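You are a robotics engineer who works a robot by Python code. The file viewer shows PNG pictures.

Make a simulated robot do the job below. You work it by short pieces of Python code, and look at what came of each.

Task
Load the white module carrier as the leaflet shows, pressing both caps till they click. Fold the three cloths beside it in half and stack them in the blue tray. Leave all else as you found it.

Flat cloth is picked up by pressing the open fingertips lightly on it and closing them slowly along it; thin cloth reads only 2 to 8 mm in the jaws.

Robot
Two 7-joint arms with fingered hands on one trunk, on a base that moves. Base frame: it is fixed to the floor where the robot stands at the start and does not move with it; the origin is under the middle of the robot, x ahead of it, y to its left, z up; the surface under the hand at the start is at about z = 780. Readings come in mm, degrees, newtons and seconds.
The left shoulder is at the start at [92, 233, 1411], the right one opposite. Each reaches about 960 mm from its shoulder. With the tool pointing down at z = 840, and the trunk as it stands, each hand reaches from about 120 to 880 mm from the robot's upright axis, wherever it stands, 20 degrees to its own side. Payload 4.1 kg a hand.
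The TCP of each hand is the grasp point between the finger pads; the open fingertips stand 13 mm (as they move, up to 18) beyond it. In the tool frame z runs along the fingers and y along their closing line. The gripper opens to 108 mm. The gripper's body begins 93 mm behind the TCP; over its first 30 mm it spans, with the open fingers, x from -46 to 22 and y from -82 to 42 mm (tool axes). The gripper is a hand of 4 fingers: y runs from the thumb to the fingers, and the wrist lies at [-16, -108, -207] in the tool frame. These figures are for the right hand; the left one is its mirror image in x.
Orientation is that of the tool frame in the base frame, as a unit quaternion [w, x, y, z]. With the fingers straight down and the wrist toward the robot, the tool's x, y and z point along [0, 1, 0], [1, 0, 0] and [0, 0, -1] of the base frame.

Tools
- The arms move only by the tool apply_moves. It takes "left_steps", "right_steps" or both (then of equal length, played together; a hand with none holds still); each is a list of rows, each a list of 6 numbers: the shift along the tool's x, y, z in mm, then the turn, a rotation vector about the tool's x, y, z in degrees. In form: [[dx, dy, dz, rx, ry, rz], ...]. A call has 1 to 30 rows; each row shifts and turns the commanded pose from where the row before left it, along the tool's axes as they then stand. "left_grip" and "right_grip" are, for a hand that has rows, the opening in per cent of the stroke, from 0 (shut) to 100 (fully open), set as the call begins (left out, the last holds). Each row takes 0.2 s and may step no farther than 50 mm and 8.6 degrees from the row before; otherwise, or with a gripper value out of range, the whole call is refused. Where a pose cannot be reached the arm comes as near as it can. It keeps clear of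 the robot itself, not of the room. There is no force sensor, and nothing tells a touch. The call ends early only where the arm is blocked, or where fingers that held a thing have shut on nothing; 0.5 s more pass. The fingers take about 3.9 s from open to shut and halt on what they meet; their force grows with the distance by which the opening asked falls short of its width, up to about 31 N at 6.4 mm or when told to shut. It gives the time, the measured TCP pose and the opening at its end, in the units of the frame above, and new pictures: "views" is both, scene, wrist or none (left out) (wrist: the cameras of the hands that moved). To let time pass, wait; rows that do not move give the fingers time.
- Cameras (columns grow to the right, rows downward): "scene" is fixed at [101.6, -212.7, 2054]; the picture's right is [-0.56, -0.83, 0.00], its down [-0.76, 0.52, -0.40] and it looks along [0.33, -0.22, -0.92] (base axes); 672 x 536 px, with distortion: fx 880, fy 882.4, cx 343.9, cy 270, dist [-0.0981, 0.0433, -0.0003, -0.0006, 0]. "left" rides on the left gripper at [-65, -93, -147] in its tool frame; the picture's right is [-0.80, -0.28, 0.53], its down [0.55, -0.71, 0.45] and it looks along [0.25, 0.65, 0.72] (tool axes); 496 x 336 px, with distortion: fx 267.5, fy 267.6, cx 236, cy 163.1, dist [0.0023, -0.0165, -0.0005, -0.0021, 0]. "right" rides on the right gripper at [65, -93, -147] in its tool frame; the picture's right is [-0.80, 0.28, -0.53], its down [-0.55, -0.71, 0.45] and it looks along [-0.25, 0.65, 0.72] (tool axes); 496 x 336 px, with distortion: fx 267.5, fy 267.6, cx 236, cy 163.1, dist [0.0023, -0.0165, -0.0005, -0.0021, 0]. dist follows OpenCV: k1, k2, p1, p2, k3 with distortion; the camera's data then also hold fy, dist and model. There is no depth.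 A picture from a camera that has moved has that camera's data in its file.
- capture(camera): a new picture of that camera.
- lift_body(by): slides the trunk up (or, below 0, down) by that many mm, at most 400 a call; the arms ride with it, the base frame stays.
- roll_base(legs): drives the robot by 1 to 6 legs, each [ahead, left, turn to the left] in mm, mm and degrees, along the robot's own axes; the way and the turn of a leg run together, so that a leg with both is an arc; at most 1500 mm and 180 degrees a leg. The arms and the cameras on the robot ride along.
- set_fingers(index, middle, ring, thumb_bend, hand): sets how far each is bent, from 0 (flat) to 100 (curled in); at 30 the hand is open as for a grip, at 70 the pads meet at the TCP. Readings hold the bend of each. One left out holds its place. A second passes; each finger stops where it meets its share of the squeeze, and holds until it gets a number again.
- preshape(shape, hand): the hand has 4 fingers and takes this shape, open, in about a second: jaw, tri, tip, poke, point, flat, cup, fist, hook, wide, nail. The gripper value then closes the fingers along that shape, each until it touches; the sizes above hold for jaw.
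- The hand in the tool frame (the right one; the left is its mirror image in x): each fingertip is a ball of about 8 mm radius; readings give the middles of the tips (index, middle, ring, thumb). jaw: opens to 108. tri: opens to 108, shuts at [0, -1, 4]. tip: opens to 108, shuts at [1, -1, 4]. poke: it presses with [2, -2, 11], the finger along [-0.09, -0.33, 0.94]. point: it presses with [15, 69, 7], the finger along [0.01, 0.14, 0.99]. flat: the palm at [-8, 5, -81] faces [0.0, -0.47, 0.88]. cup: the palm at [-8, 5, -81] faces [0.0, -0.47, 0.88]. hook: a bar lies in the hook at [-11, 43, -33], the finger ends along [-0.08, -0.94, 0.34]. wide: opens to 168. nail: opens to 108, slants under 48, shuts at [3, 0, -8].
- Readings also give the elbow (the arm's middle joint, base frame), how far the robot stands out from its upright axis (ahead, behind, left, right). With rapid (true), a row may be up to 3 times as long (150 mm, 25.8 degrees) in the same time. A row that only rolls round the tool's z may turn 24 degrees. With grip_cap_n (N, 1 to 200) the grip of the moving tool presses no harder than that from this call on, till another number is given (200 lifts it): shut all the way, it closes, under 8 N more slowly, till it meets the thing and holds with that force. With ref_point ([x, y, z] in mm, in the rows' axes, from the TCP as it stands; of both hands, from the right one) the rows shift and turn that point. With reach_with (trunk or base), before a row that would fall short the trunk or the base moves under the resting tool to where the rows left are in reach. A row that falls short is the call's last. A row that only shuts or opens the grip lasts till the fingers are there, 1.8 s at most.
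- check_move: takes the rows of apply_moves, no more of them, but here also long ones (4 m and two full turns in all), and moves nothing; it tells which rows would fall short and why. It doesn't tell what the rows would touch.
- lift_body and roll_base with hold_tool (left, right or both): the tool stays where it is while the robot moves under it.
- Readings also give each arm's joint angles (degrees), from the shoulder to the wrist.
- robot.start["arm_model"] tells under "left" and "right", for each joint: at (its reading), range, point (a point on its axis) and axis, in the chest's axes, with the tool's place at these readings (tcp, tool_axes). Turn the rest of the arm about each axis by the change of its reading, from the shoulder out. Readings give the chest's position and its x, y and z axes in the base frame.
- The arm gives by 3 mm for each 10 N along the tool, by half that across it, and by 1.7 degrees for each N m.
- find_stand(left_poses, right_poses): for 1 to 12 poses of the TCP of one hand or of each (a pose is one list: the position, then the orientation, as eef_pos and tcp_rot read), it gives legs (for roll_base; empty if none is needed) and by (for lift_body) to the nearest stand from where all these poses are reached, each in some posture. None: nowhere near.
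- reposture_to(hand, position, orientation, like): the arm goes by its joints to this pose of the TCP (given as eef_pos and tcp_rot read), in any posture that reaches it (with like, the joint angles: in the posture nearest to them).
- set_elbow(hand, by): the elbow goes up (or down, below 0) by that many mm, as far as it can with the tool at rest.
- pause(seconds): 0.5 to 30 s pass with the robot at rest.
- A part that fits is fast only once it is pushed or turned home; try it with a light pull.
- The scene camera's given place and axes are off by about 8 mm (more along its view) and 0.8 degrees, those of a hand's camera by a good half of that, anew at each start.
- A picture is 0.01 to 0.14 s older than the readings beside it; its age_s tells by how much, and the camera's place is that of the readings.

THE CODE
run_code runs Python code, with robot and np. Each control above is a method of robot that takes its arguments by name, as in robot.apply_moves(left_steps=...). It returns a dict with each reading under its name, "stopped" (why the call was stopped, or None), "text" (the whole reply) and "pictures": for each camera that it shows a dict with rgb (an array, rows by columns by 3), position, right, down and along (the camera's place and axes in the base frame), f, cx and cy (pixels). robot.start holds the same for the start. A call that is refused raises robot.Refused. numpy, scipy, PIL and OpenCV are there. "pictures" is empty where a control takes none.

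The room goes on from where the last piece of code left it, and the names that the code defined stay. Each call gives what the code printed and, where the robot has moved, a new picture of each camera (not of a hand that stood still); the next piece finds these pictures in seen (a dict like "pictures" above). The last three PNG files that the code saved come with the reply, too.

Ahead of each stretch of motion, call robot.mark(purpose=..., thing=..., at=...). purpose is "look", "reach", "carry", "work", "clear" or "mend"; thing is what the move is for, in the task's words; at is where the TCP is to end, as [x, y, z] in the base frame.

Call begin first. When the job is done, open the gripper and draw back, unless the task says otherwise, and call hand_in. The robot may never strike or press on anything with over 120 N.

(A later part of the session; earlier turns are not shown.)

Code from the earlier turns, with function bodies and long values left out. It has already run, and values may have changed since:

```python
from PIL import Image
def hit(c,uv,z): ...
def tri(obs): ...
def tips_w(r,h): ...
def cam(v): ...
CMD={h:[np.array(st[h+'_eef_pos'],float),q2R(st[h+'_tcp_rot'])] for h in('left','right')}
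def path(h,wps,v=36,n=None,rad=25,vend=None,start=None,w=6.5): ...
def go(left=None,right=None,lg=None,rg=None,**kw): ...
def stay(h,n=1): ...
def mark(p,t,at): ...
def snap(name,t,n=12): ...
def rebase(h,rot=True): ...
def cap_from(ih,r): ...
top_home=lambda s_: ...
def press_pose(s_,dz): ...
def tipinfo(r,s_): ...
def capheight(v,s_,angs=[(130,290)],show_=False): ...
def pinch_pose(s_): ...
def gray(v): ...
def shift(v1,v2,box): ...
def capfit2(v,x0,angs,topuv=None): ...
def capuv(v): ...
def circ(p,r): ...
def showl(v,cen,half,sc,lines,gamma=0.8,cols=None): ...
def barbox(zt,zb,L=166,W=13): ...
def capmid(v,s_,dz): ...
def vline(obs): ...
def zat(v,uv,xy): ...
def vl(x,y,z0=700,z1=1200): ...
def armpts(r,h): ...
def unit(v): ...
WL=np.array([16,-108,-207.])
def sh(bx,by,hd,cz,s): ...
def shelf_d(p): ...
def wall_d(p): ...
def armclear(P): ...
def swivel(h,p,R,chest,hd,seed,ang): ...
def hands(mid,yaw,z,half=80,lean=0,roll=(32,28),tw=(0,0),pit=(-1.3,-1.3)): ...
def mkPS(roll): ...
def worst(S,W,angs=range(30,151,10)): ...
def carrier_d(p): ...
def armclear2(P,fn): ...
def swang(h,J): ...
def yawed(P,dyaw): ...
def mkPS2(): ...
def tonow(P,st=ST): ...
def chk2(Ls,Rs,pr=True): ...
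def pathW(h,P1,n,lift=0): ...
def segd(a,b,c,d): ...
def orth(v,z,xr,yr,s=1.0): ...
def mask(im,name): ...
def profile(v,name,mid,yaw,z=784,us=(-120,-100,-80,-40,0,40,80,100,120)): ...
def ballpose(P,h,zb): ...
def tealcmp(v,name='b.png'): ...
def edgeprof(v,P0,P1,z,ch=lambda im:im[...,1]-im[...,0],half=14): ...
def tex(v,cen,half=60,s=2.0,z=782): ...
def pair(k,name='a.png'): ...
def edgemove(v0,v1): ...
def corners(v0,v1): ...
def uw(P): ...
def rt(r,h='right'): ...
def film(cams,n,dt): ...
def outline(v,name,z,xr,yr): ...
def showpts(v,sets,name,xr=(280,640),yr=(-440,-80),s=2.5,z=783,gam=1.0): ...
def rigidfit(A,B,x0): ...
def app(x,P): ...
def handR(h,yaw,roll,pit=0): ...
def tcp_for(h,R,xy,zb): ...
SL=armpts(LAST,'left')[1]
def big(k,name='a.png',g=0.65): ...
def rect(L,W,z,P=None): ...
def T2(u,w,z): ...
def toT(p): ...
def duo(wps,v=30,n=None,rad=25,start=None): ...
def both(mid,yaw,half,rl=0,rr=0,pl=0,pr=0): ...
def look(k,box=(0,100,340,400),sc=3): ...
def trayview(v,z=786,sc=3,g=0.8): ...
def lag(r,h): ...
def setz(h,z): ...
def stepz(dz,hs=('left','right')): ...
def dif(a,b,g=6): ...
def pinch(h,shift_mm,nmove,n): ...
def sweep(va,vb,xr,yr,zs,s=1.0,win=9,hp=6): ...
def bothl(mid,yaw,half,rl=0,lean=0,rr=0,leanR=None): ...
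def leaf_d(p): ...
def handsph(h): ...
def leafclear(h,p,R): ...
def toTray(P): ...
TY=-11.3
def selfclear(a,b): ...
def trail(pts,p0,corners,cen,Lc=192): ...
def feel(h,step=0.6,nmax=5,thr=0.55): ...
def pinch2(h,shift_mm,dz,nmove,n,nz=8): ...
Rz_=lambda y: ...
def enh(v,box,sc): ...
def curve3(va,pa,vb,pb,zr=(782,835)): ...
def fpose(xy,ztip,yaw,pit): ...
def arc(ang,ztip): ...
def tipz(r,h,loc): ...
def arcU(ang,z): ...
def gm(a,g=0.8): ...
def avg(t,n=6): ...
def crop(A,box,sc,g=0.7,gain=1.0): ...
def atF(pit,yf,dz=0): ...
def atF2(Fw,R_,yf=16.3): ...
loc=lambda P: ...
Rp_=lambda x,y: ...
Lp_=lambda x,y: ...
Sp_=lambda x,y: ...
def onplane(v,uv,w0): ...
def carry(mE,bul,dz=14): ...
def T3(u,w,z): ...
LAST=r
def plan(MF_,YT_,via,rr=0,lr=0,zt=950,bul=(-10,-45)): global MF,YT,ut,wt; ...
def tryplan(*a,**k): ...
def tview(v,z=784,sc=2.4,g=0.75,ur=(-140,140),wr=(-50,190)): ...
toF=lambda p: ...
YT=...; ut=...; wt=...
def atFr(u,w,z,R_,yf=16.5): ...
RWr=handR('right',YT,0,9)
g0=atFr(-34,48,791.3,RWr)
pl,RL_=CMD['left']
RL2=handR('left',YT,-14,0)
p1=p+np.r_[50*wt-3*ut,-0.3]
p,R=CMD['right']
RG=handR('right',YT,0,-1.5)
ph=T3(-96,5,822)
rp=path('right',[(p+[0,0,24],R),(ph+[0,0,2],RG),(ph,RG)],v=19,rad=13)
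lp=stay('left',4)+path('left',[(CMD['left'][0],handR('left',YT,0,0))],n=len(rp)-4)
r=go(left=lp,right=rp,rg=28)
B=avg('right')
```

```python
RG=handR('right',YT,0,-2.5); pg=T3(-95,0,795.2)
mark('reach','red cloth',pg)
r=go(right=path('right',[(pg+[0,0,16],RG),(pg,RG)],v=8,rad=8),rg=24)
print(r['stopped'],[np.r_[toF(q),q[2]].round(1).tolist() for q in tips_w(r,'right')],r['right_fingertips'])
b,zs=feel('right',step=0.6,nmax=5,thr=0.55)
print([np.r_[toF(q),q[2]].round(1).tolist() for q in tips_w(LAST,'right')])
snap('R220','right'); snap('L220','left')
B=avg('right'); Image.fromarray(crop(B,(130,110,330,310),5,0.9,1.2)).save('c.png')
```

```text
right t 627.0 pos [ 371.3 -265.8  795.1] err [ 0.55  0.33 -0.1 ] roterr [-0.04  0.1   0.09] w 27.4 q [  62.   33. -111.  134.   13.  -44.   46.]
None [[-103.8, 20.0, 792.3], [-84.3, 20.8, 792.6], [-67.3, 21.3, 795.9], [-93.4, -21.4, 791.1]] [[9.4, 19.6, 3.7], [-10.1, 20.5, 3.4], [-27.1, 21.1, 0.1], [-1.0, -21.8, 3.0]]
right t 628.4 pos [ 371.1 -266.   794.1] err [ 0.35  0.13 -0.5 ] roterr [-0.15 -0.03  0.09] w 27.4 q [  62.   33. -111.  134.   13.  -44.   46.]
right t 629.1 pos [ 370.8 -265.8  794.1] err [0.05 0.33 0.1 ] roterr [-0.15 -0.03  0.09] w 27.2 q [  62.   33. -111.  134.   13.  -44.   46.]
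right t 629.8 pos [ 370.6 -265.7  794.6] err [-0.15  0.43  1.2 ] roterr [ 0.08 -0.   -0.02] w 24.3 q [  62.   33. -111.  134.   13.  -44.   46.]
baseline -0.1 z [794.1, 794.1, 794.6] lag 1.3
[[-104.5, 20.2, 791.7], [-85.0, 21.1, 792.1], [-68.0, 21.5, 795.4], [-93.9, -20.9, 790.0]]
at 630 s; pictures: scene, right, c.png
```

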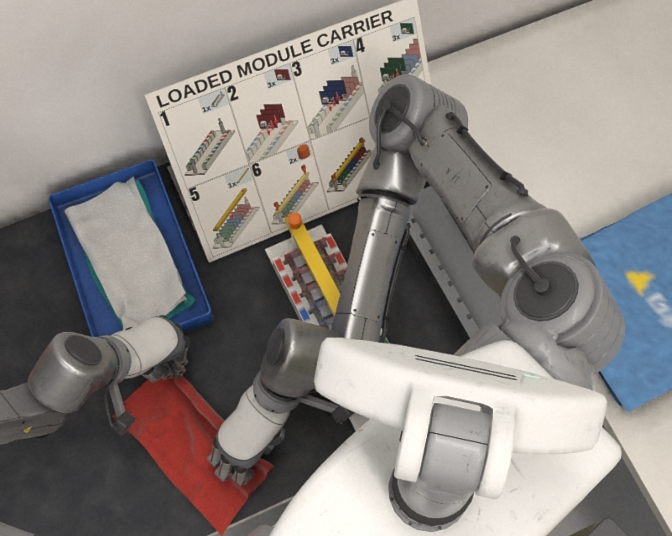

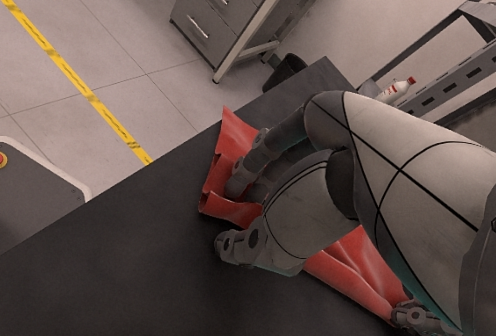

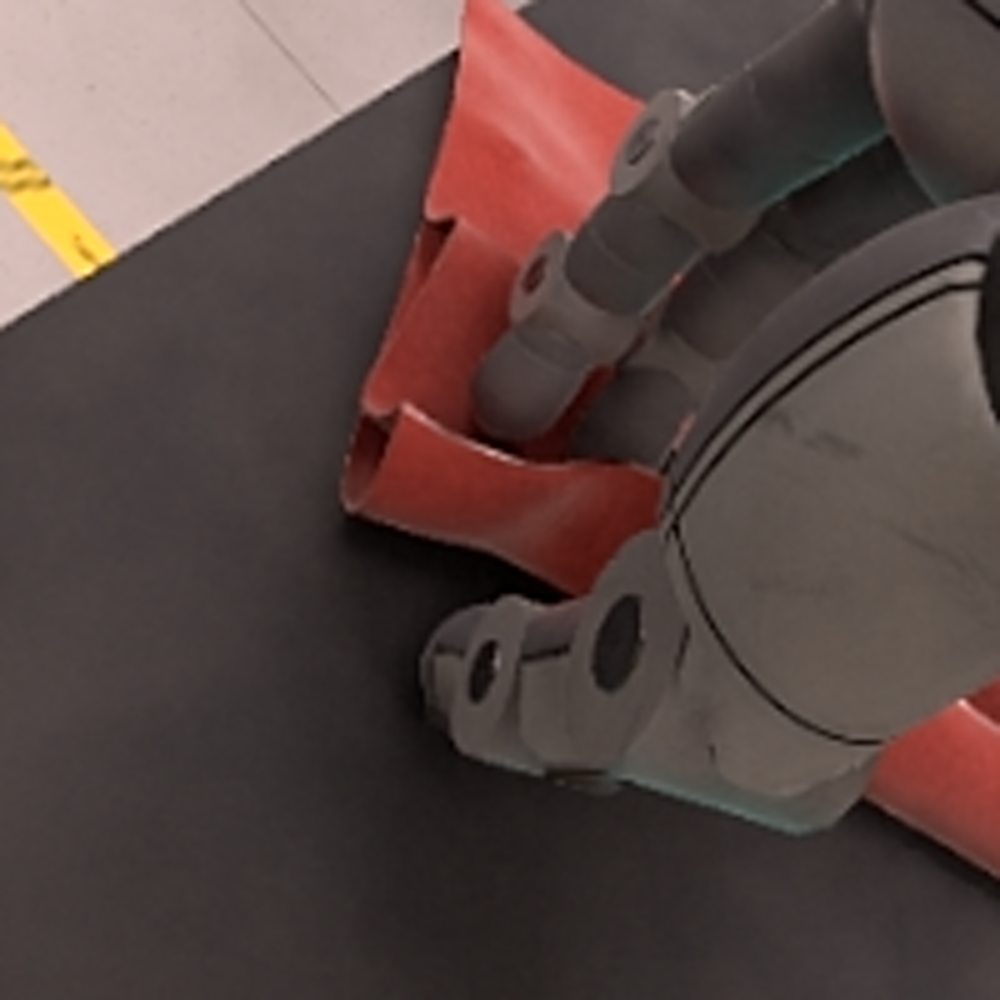

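```python
p,R=CMD['right']
ps=[(p+np.r_[7*min(1,(k+1)/4)*wt,0.2-0.9*min(1,k/4)],handR('right',YT,0,-2.5-1.0*min(1,(k+1)/4))) for k in range(8)]
mark('reach','red cloth',ps[-1][0])
r=go(right=ps,rg=0)
if r['stopped']: rebase('right')
print(r['stopped'],[np.r_[toF(q),q[2]].round(1).tolist() for q in tips_w(r,'right')],r['right_fingertips'])
look(221,box=(60,330,320,536),sc=4)
B=avg('right'); Image.fromarray(crop(B,(130,110,330,310),5,0.9,1.2)).save('c.png')
```

```text
right t 631.9 pos [ 369.7 -260.   795.1] err [ 0.29 -0.74  2.4 ] roterr [ 0.28 -0.08 -0.02] w 0.0 q [  62.   32. -111.  133.   13.  -44.   46.]
None [[-103.9, 7.9, 791.7], [-84.4, 5.8, 791.2], [-68.5, 6.9, 795.9], [-96.4, -3.3, 789.1]] [[9.0, 1.5, 3.5], [-10.5, -0.6, 3.9], [-26.4, 0.7, -0.7], [1.6, -9.8, 5.5]]
at 632 s; pictures: scene, right, s.png, a.png, c.png
```

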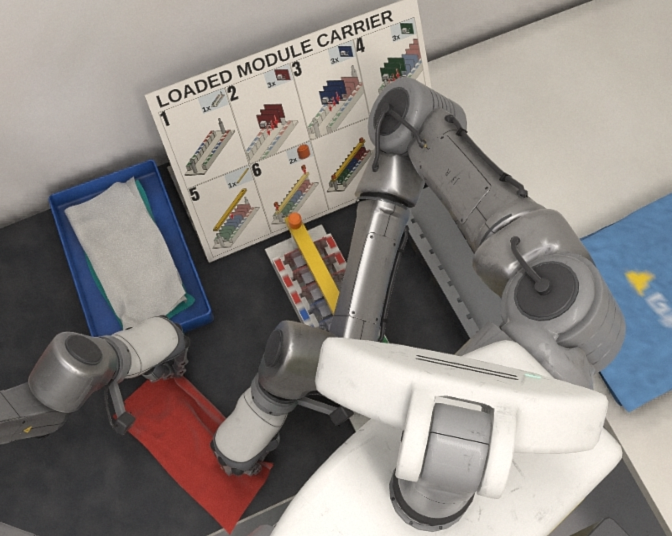

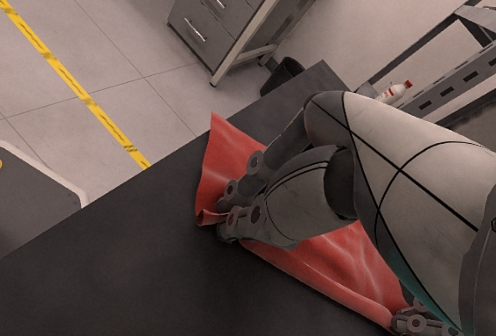

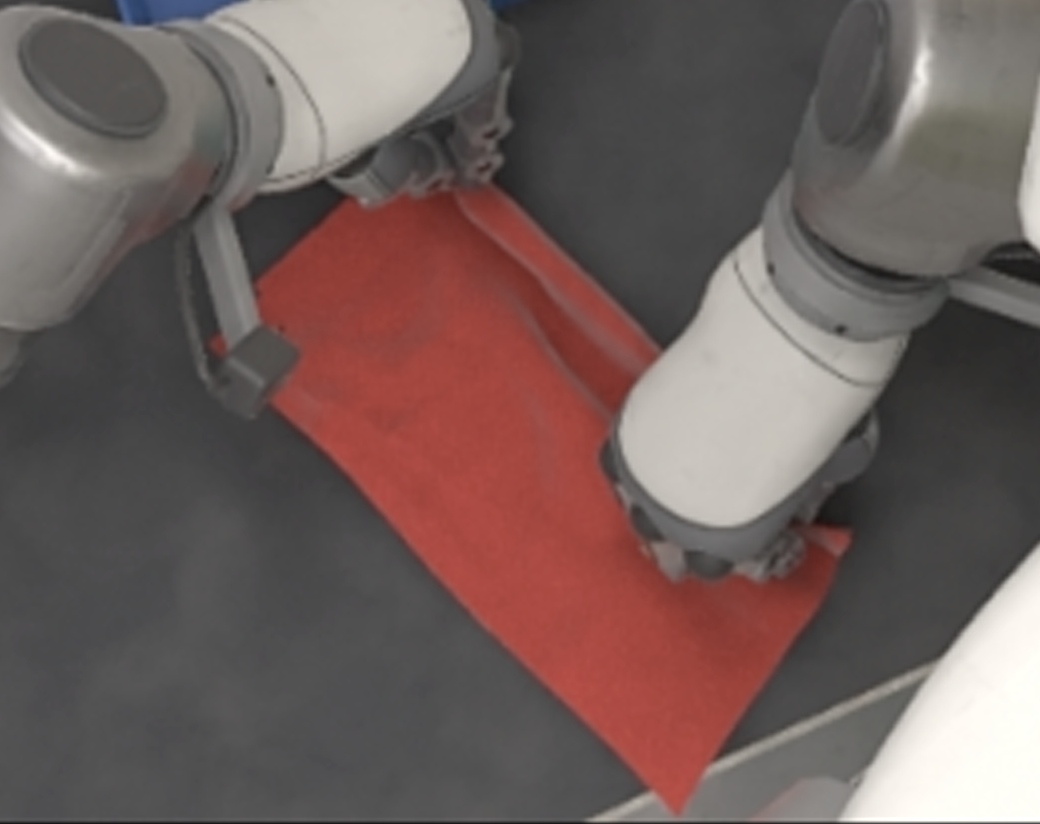

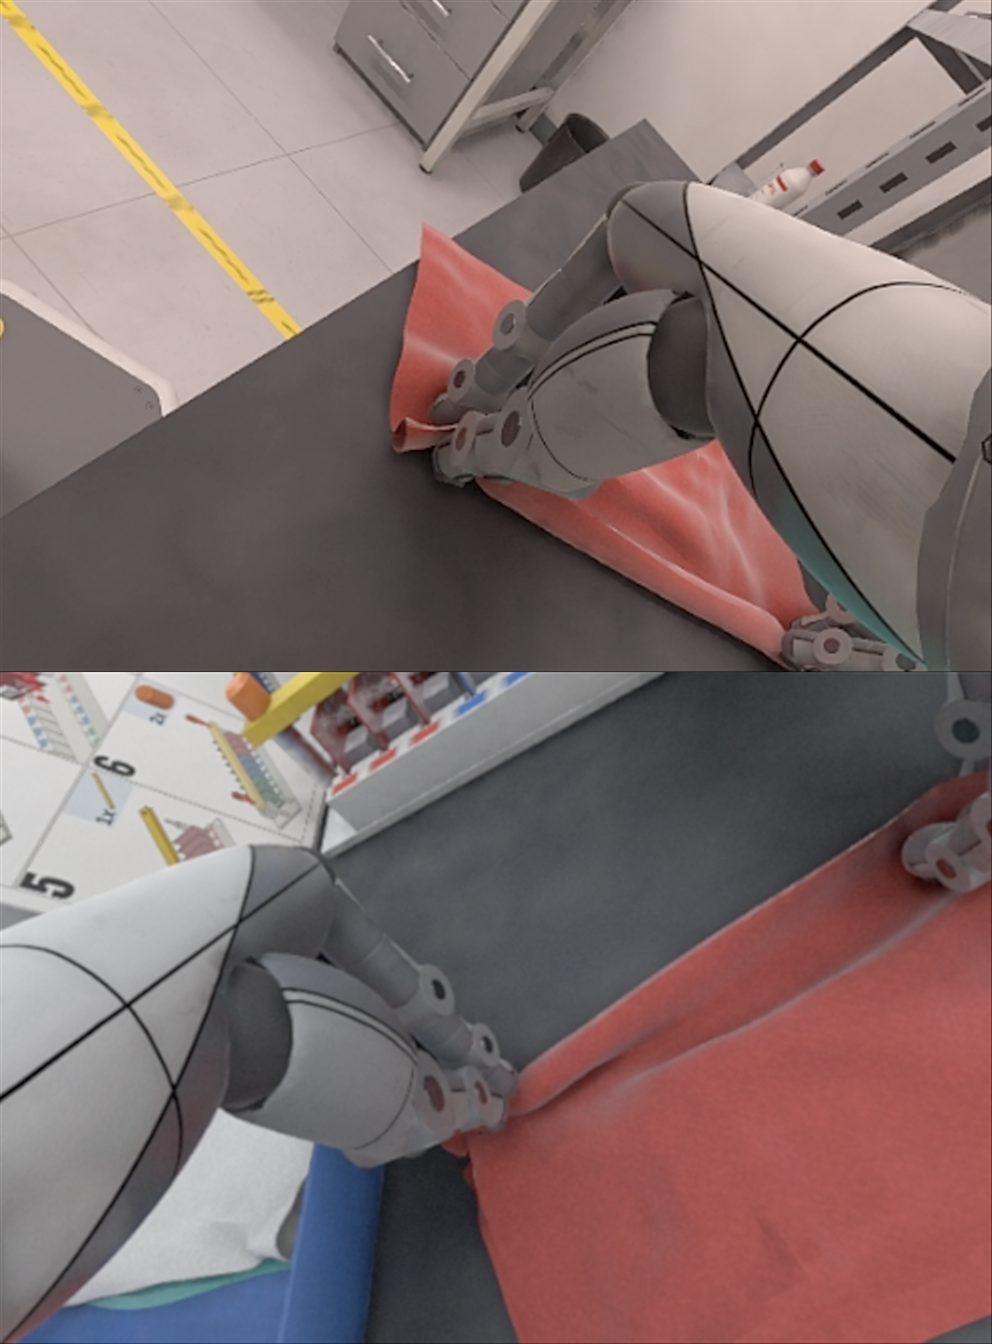

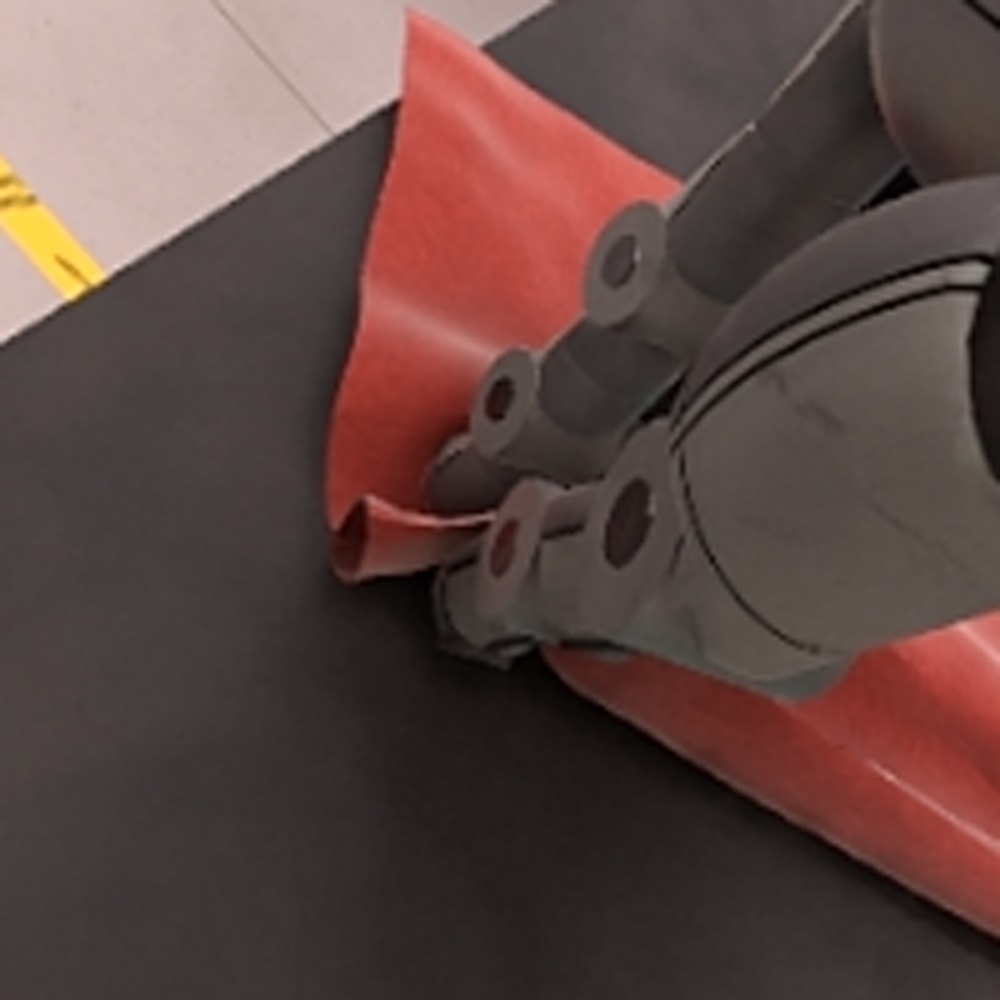

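```python
HR=90.0
W=[bothl(T3(-4,18,835),YT-1,HR,0,0),bothl(T3(0,45,890),YT,HR,0,0),bothl(T3(12,70,935),YT,HR,0,0)]
Lp,Rp=duo(W,v=14,rad=25); print(len(Lp)); t=chk2(Lp,Rp)
if t.startswith('every'):
    mark('carry','red cloth',Rp[-1][0])
    r=go(left=Lp,right=Rp)
    print(r['stopped'],r['left_fingertips'],r['right_fingertips'])
    look(222,box=(0,300,300,536),sc=3.4)
```

```text
15
every row is in reach
left t 635.4 pos [ 551.  -159.5  934.5] err [ 0.23  0.32 -0.5 ] roterr [0.1  0.12 0.22] w 0.0 q [ 103.   66. -135.  120.  -21.   13.   92.]
right t 635.4 pos [ 374.1 -193.   933.9] err [ 0.02  1.17 -1.1 ] roterr [ 0.24 -0.09 -0.25] w 0.0 q [ 85.  26. -99. 140.  37. -50.  55.]
None [[-10.9, 4.2, 5.5], [9.8, 4.1, 7.2], [27.4, 0.1, 0.1], [-2.0, -2.6, 2.8]] [[9.3, 1.4, 3.7], [-10.5, -0.6, 3.9], [-26.4, 0.7, -0.7], [1.6, -9.8, 5.5]]
at 636 s; pictures: scene, right, left, s.png, a.png
```

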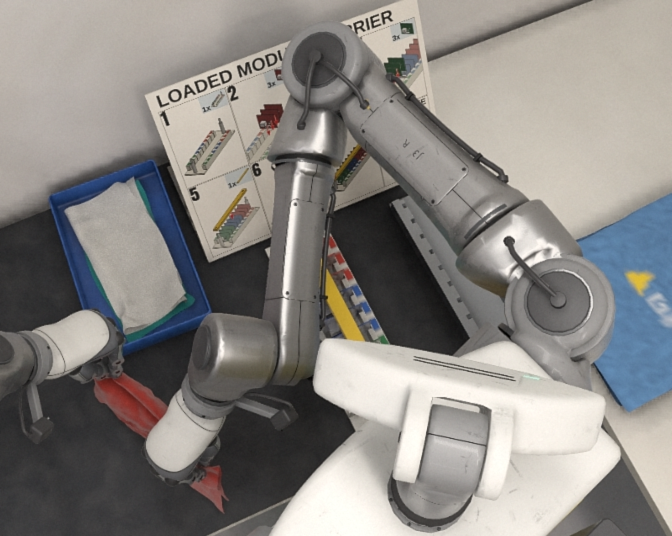

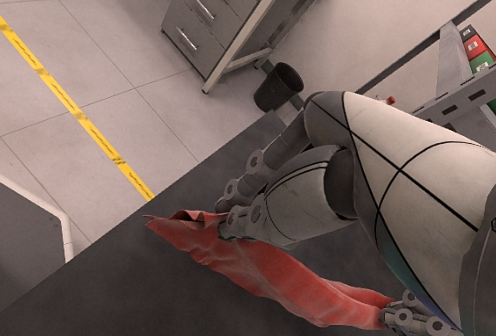

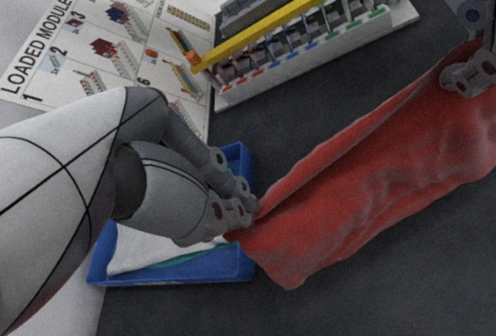

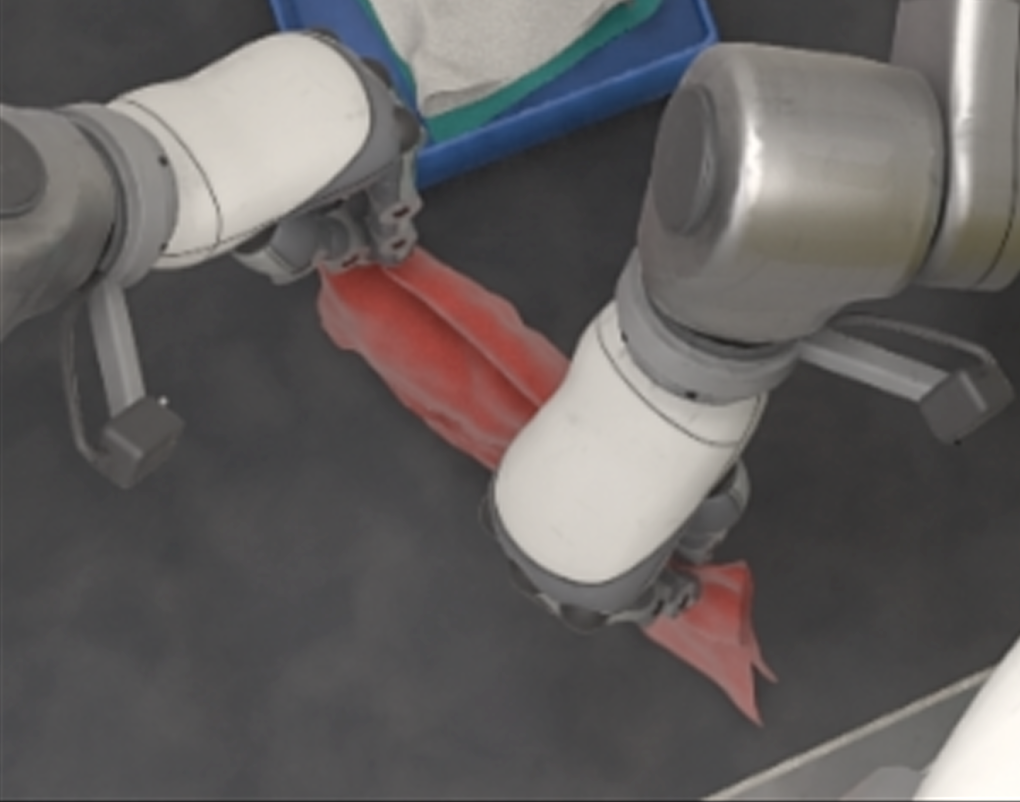

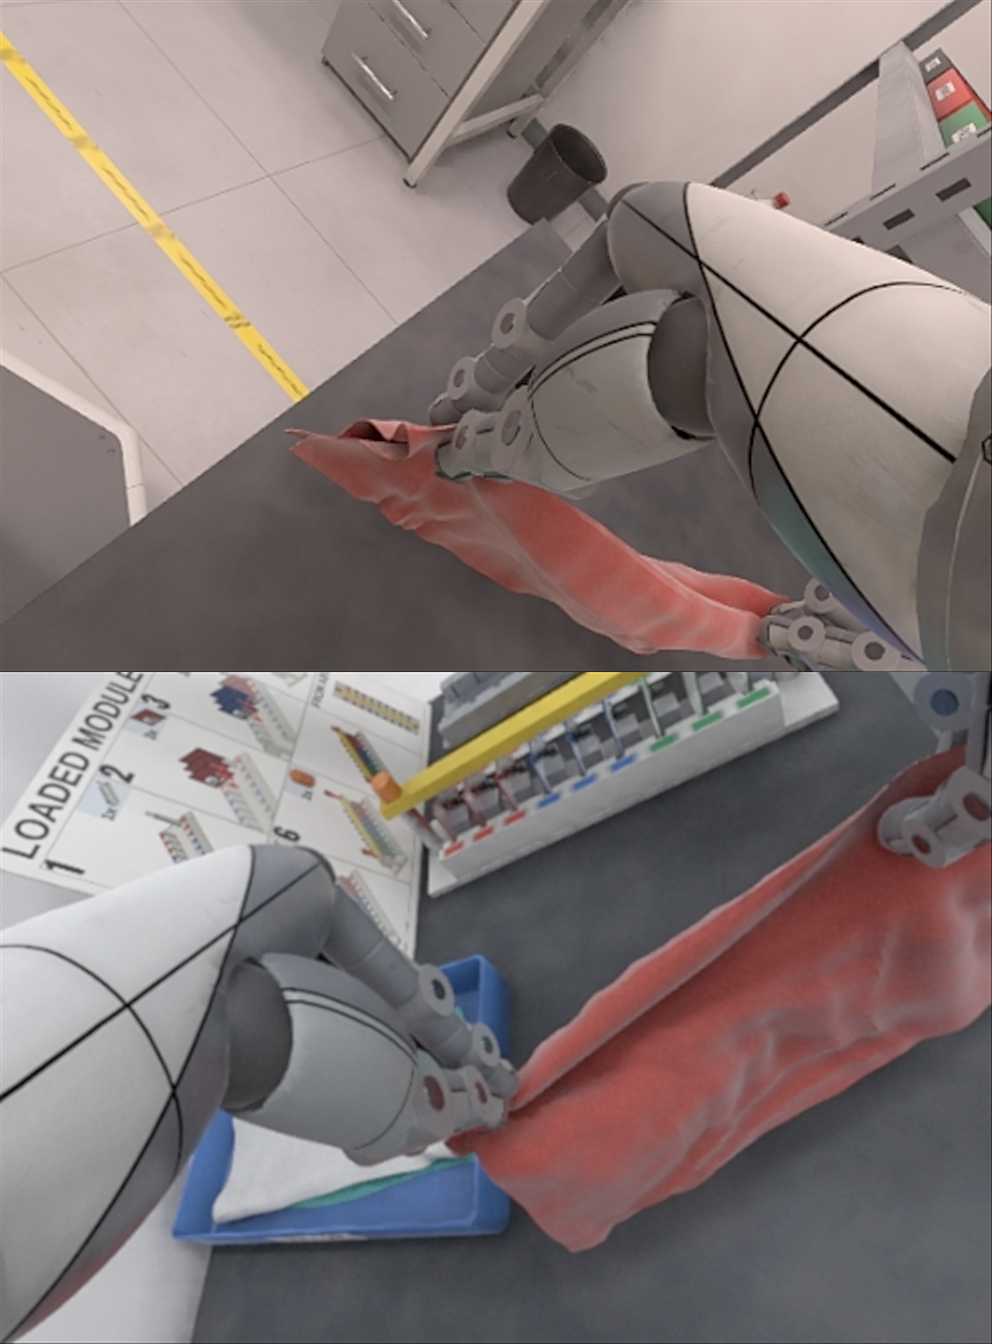

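```python
pr=np.array(LAST['right_eef_pos']); pl=np.array(LAST['left_eef_pos']); uu=np.r_[ut,0]; ww=np.r_[wt,0]
for nm,a,b in [('NL',(142.5,215.5),(224.1,513.2)),('NR',(145,225.5),(228.5,500.3))]:
    P,e=tri([(cam('R222'),np.array(a)),(cam('S222'),np.array(b))]); print(nm,loc(P),np.linalg.norm(P-pr).round(),e)
for w0 in (5,15,25):
    print('left hem w',w0,[loc(onplane('L222',(x/2,(y-672)/2),w0))[[0,2]].tolist() for x,y in [(985,1012),(900,1052),(800,1120),(700,1185),(620,1225),(573,1251)]])
for w0 in (0,-10,-20):
    print('right hem w',w0,[loc(onplane('R222',(x/2,y/2),w0))[[0,2]].tolist() for x,y in [(355,497),(400,525),(460,555),(530,598),(580,630),(635,652)]])
for z in (850,830): print('S',z,[loc(hit(cam('S222'),np.array((x/3.4,300+y/3.4)),z))[:2].tolist() for x,y in [(318,310),(340,346),(400,402),(490,468),(450,268),(510,303),(565,360)]])
Image.fromarray(np.hstack([trayview(v,z=800,sc=2.5) for v in ['S222','S214']])).save('b.png')
```

```text
NL [ -46.   13. -117.] 127.0 [array([-0.4, -0.1]), array([-0.3, -0.2])]
NR [-42.  -2. -96.] 105.0 [array([-0.7, -0.2]), array([-0.4, -0.3])]
left hem w 5 [[-13.0, -162.0], [30.0, -152.0], [82.0, -173.0], [146.0, -195.0], [199.0, -192.0], [235.0, -196.0]]
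left hem w 15 [[2.0, -126.0], [39.0, -118.0], [86.0, -136.0], [143.0, -156.0], [190.0, -153.0], [221.0, -156.0]]
left hem w 25 [[17.0, -90.0], [49.0, -83.0], [90.0, -99.0], [139.0, -116.0], [180.0, -114.0], [207.0, -116.0]]
right hem w 0 [[1.0, -114.0], [31.0, -118.0], [68.0, -114.0], [123.0, -121.0], [168.0, -129.0], [203.0, -117.0]]
right hem w -10 [[-6.0, -86.0], [20.0, -90.0], [54.0, -87.0], [103.0, -93.0], [144.0, -100.0], [175.0, -89.0]]
right hem w -20 [[-13.0, -58.0], [10.0, -62.0], [40.0, -59.0], [83.0, -64.0], [119.0, -70.0], [147.0, -61.0]]
S 850 [[203.0, 32.0], [185.0, 35.0], [149.0, 33.0], [101.0, 24.0], [178.0, -19.0], [149.0, -27.0], [114.0, -28.0]]
S 830 [[211.0, 32.0], [192.0, 36.0], [156.0, 33.0], [108.0, 24.0], [186.0, -20.0], [156.0, -28.0], [121.0, -29.0]]
at 636 s; pictures: b.png
```

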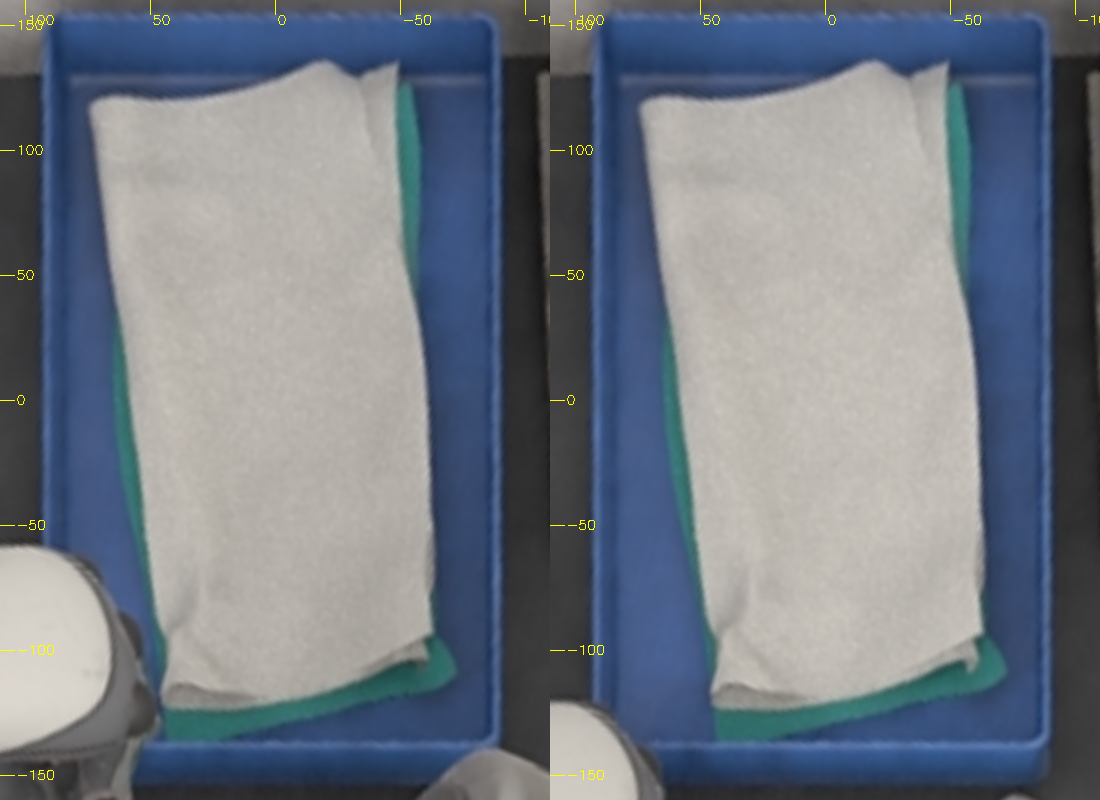

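```python
m0=(CMD['left'][0]+CMD['right'][0])/2; y0=YT; YL=TY+4.5; HR=89.0
mE=T2(8,-62,940); wp=[]
for s in np.linspace(0,1,8)[1:]:
    m=m0[:2]+(mE[:2]-m0[:2])*s+np.array([10,22])*np.sin(np.pi*s)
    wp.append(bothl(np.r_[m,m0[2]+(mE[2]-m0[2])*s+16*abs(np.sin(np.pi*s))**0.7],y0+(YL-y0)*min(1,s/0.8),90-1.0*s,23*max(0,(s-0.2)/0.8),21*max(0,(s-0.45)/0.55)))
Lp,Rp=duo(wp,v=24,rad=30)
layw=[bothl(T2(8,w_,z_),YL,HR,23,l_) for w_,z_,l_ in [(-66,921,21),(-62,909,21),(-12,898,20),(14,872,20),(33,842,20),(43,826,20)]]
L2,R2=duo(layw,v=30,start=(Lp[-1],Rp[-1]),rad=8)
print(len(Lp),len(L2))
for a,b in list(zip(Lp,Rp))[::2]+list(zip(L2,R2)):
    w=a[0]+a[1]@WL; print(toT(a[0]).round(),toT(b[0]).round(),round(a[0][2]),'reach',round(np.linalg.norm(w-SL)),'shelf',round(worst(SL,w)),'wall',round(wall_d(w)-52),'leaf',round(leafclear('left',*a)),round(leafclear('right',*b)),'self',round(selfclear(a,b)))
chk2(Lp+L2,Rp+R2);
```

```text
18 9
[-211.   65.] [-378.   -2.] 936 reach 408 shelf 61 wall 329 leaf 244 355 self 77
[-177.   60.] [-346.   -1.] 943 reach 441 shelf 48 wall 291 leaf 219 332 self 77
[-133.   51.] [-304.   -1.] 949 reach 478 shelf 39 wall 248 leaf 186 299 self 72
[-89.  39.] [-263.   -4.] 952 reach 509 shelf 38 wall 211 leaf 153 265 self 64
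[-46.  23.] [-222.  -11.] 953 reach 540 shelf 41 wall 179 leaf 121 229 self 55
[-5.  3.] [-182.  -21.] 953 reach 572 shelf 49 wall 148 leaf 90 191 self 47
[ 35. -20.] [-143.  -36.] 950 reach 603 shelf 66 wall 118 leaf 60 151 self 40
[ 73. -41.] [-105.  -55.] 945 reach 631 shelf 90 wall 93 leaf 36 110 self 35
[ 94. -53.] [-84. -67.] 941 reach 647 shelf 107 wall 79 leaf 22 86 self 32
[ 97. -57.] [-81. -71.] 932 reach 651 shelf 112 wall 78 leaf 19 79 self 32
[ 97. -57.] [-81. -71.] 915 reach 655 shelf 117 wall 78 leaf 21 72 self 32
[ 97. -35.] [-81. -49.] 905 reach 660 shelf 112 wall 77 leaf 43 83 self 32
[97. -7.] [-81. -21.] 898 reach 666 shelf 106 wall 76 leaf 71 105 self 32
[97. 15.] [-81.   1.] 878 reach 676 shelf 108 wall 75 leaf 94 116 self 32
[97. 31.] [-81.  17.] 857 reach 687 shelf 113 wall 74 leaf 113 121 self 32
[97. 41.] [-81.  27.] 840 reach 695 shelf 114 wall 74 leaf 126 124 self 32
[97. 48.] [-81.  34.] 830 reach 701 shelf 116 wall 74 leaf 133 126 self 32
[97. 50.] [-81.  36.] 826 reach 703 shelf 117 wall 73 leaf 136 127 self 32
every row is in reach
at 636 s; pictures: scene
```

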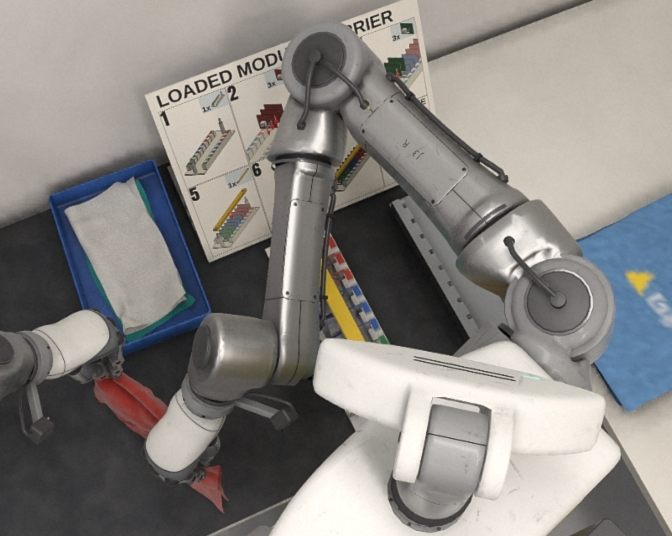

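```python
mark('carry','red cloth',Rp[-1][0])
r=go(left=Lp,right=Rp)
print(r['stopped'],r['left_fingertips'],r['right_fingertips'],r['left_elbow'],r['right_elbow'])
look(223)
```

```text
left t 639.8 pos [ 835.6 -340.2  939.6] err [ 1.2  0.2 -0.4] roterr [0.22 0.42 0.14] w 0.0 q [ 78.  32. -96.  63.  -6.  34.  59.]
right t 639.8 pos [ 657.9 -318.4  939.7] err [ 0.24  0.92 -0.3 ] roterr [ 0.13  0.01 -0.03] w 0.0 q [ 103.   41. -108.  113.   92.  -41.   14.]
None [[-10.9, 4.2, 5.5], [9.8, 4.1, 7.2], [27.4, 0.1, 0.1], [-2.0, -2.6, 2.8]] [[9.6, 2.3, 4.1], [-9.4, 1.2, 3.1], [-26.4, 0.7, -0.7], [1.0, -9.7, 4.6]] [514.0, 20.0, 1174.0] [587.9, -634.0, 1349.0]
at 640 s; pictures: scene, right, left, s.png, a.png
```

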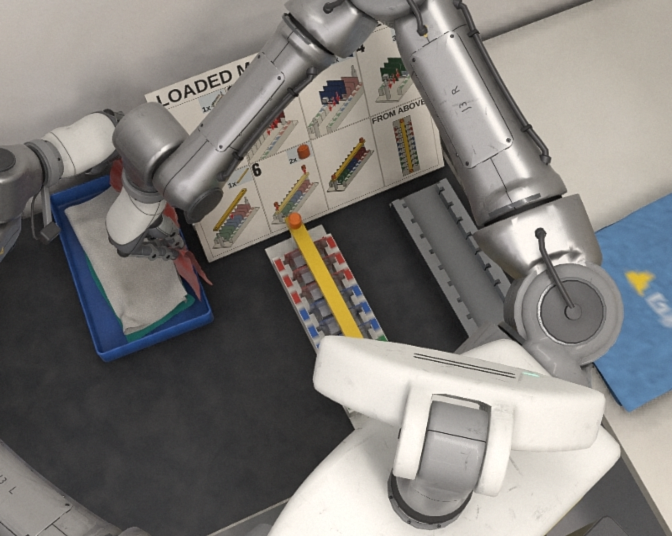

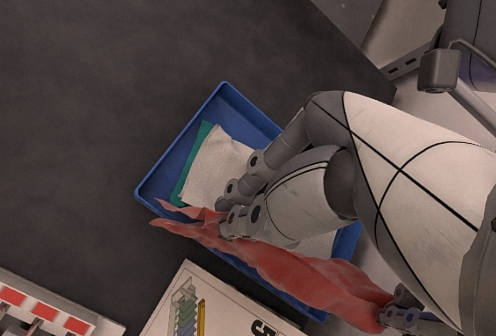

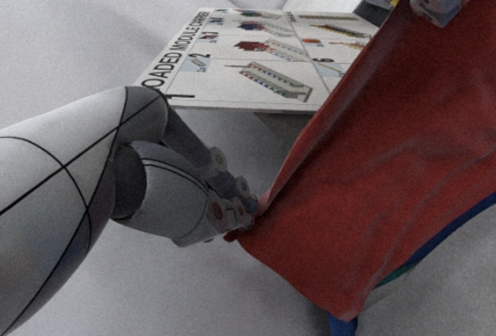

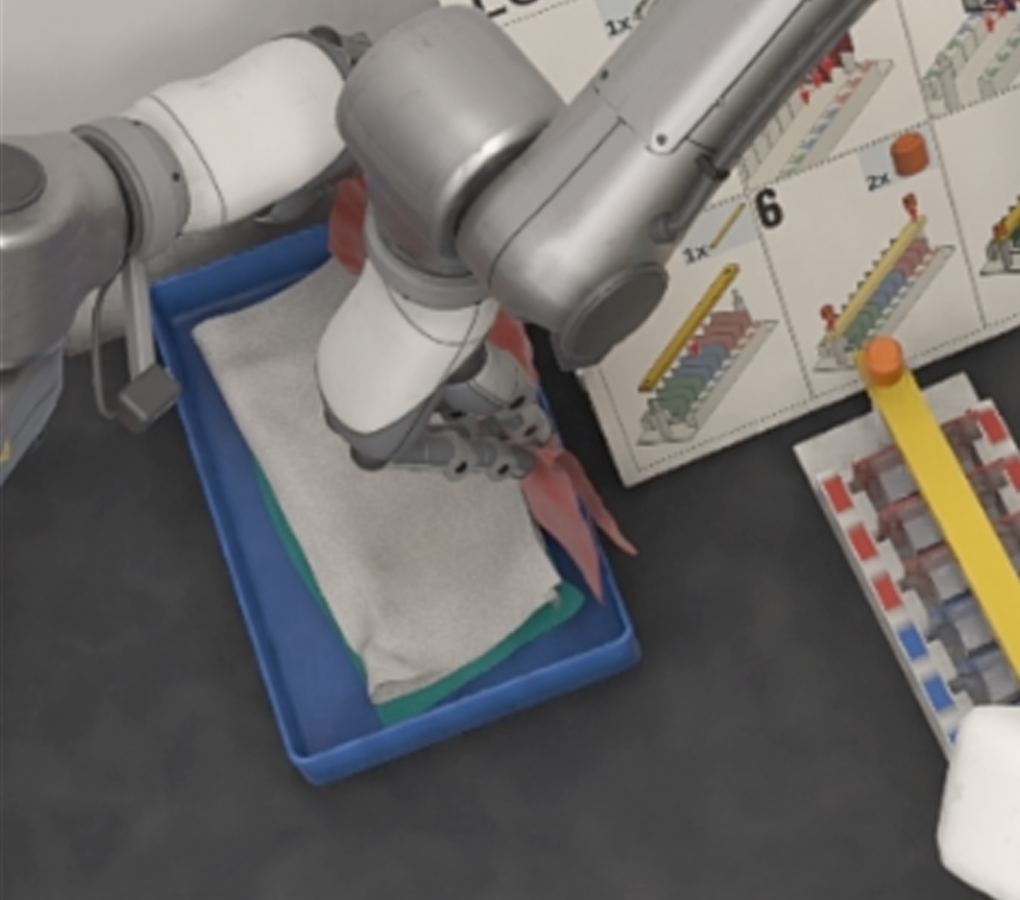

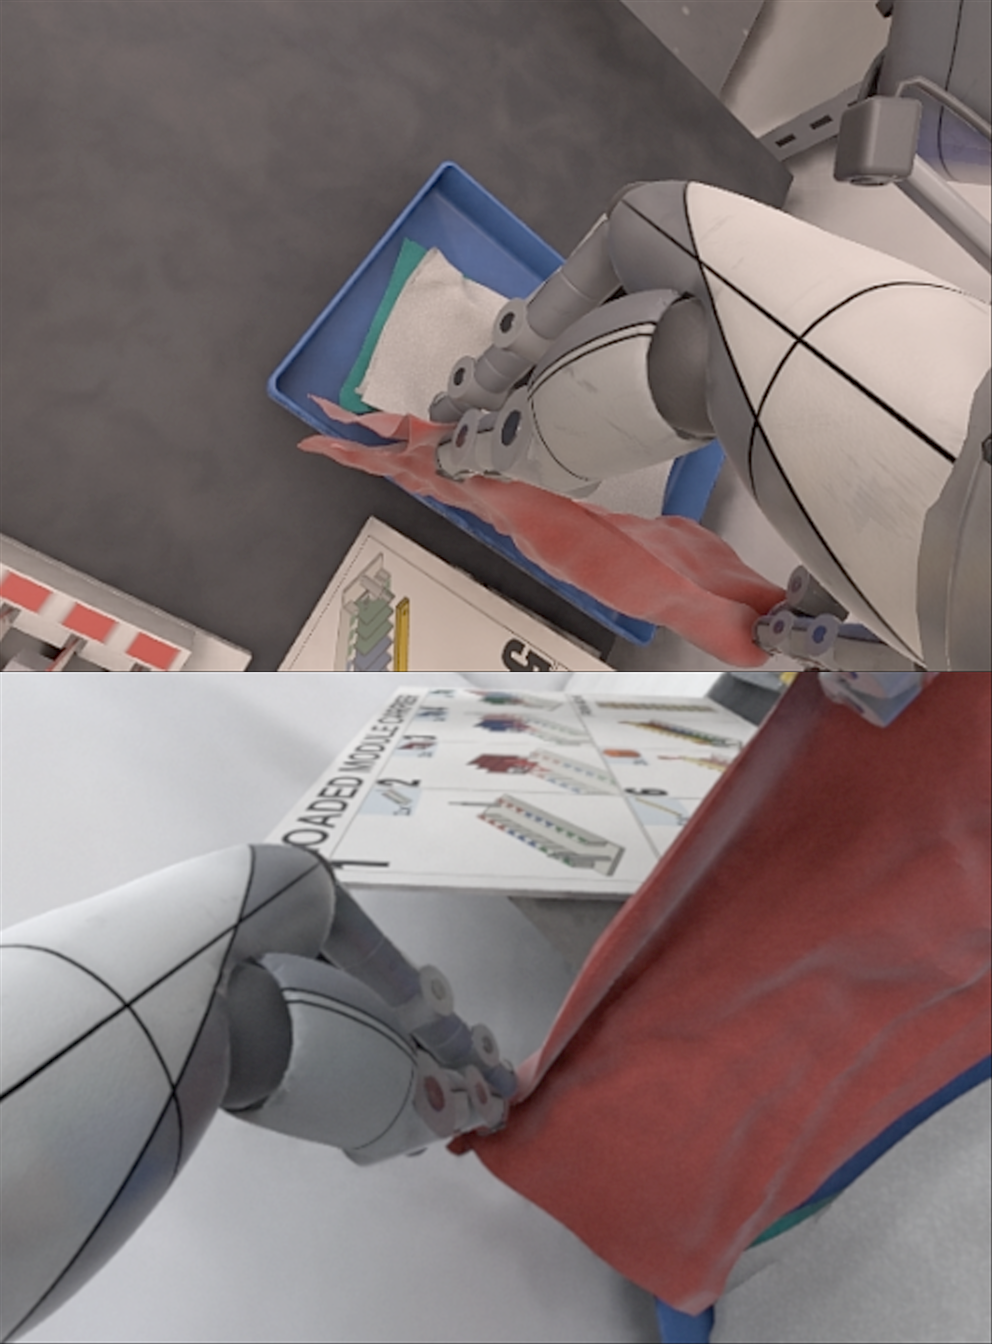

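```python
for nm,a,b in [('NL',(154,198),(200,300.7)),('NR',(148.5,223.5),(212.3,284.3))]:
    P,e=tri([(cam('R223'),np.array(a)),(cam('S223'),np.array(b))]); print(nm,toT(P).round(),P[2].round(),e)
pl=np.array(LAST['left_eef_pos'])
for nm,uv in [('FL',(352.5,321)),('h1',(375,288)),('h2',(420,252)),('h3',(460,218)),('h4',(494,194))]:
    print(nm,[(z,toT(hit(cam('L223'),uv,z)).round().tolist(),round(np.linalg.norm(hit(cam('L223'),uv,z)-pl))) for z in (840,830,820)])
print('S far',[(z,[toT(hit(cam('S223'),np.array((x/3,100+y/3)),z)).round().tolist() for x,y in [(330,215),(333,250),(358,275)]]) for z in (880,850,825)])
```

```text
NL [-125.  -80.] 825.0 [array([ 0.4, -0.3]), array([ 0.3, -0. ])]
NR [-116. -105.] 847.0 [array([-0.2,  0.2]), array([-0.2,  0. ])]
FL [(840, [102.0, -13.0], 108), (830, [110.0, -17.0], 116), (820, [118.0, -22.0], 126)]
h1 [(840, [78.0, -27.0], 105), (830, [84.0, -32.0], 113), (820, [91.0, -37.0], 121)]
h2 [(840, [40.0, -35.0], 117), (830, [44.0, -41.0], 123), (820, [49.0, -47.0], 130)]
h3 [(840, [11.0, -43.0], 133), (830, [13.0, -49.0], 139), (820, [16.0, -55.0], 145)]
h4 [(840, [-10.0, -46.0], 147), (830, [-9.0, -52.0], 153), (820, [-7.0, -58.0], 159)]
S far [(880, [[106.0, -20.0], [86.0, -16.0], [67.0, -24.0]]), (850, [[126.0, -19.0], [105.0, -14.0], [85.0, -22.0]]), (825, [[142.0, -17.0], [120.0, -13.0], [101.0, -21.0]])]
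at 640 s; pictures: none, as the robot has not moved
```

```python
def pairw(wl,wr,z,lean,u=8,zr=None):
    yaw=TY+np.degrees(np.arcsin((wl-wr)/(2*HR)))
    a,b=bothl(T2(u,(wl+wr)/2,z),yaw,HR,23,lean)
    if zr is not None: b=(np.r_[b[0][:2],zr],b[1])
    return a,b
W=[pairw(-66,-62,922,28),pairw(-66,-60,908,28),pairw(-36,-36,904,25),pairw(-8,-14,896,22)]
L2,R2=duo(W,v=9,rad=6); print(len(L2),min(round(leafclear('left',*a)) for a in L2),min(round(leafclear('right',*a)) for a in R2),min(round(selfclear(a,b)) for a,b in zip(L2,R2)))
t=chk2(L2,R2)
if t.startswith('every') and min(leafclear('left',*a) for a in L2)>=14:
    mark('carry','red cloth',R2[-1][0])
    r=go(left=L2,right=R2)
    look(224)
    Image.fromarray(np.hstack([trayview(v,z=803,sc=2.5) for v in ['S224','R224','L224']])).save('b.png')
```

```text
14 20 74 32
every row is in reach
left t 643.2 pos [ 845.4 -294.2  895.7] err [ 1.56  0.13 -0.3 ] roterr [-0.11  0.12  0.17] w 0.0 q [ 72.  30. -95.  52.  -5.  46.  52.]
right t 643.2 pos [ 668.5 -264.8  895.1] err [ 0.29  0.56 -0.9 ] roterr [0.1  0.06 0.09] w 0.0 q [ 100.   31. -109.  103.   91.  -40.   18.]
at 643 s; pictures: scene, right, left, s.png, a.png, b.png
```

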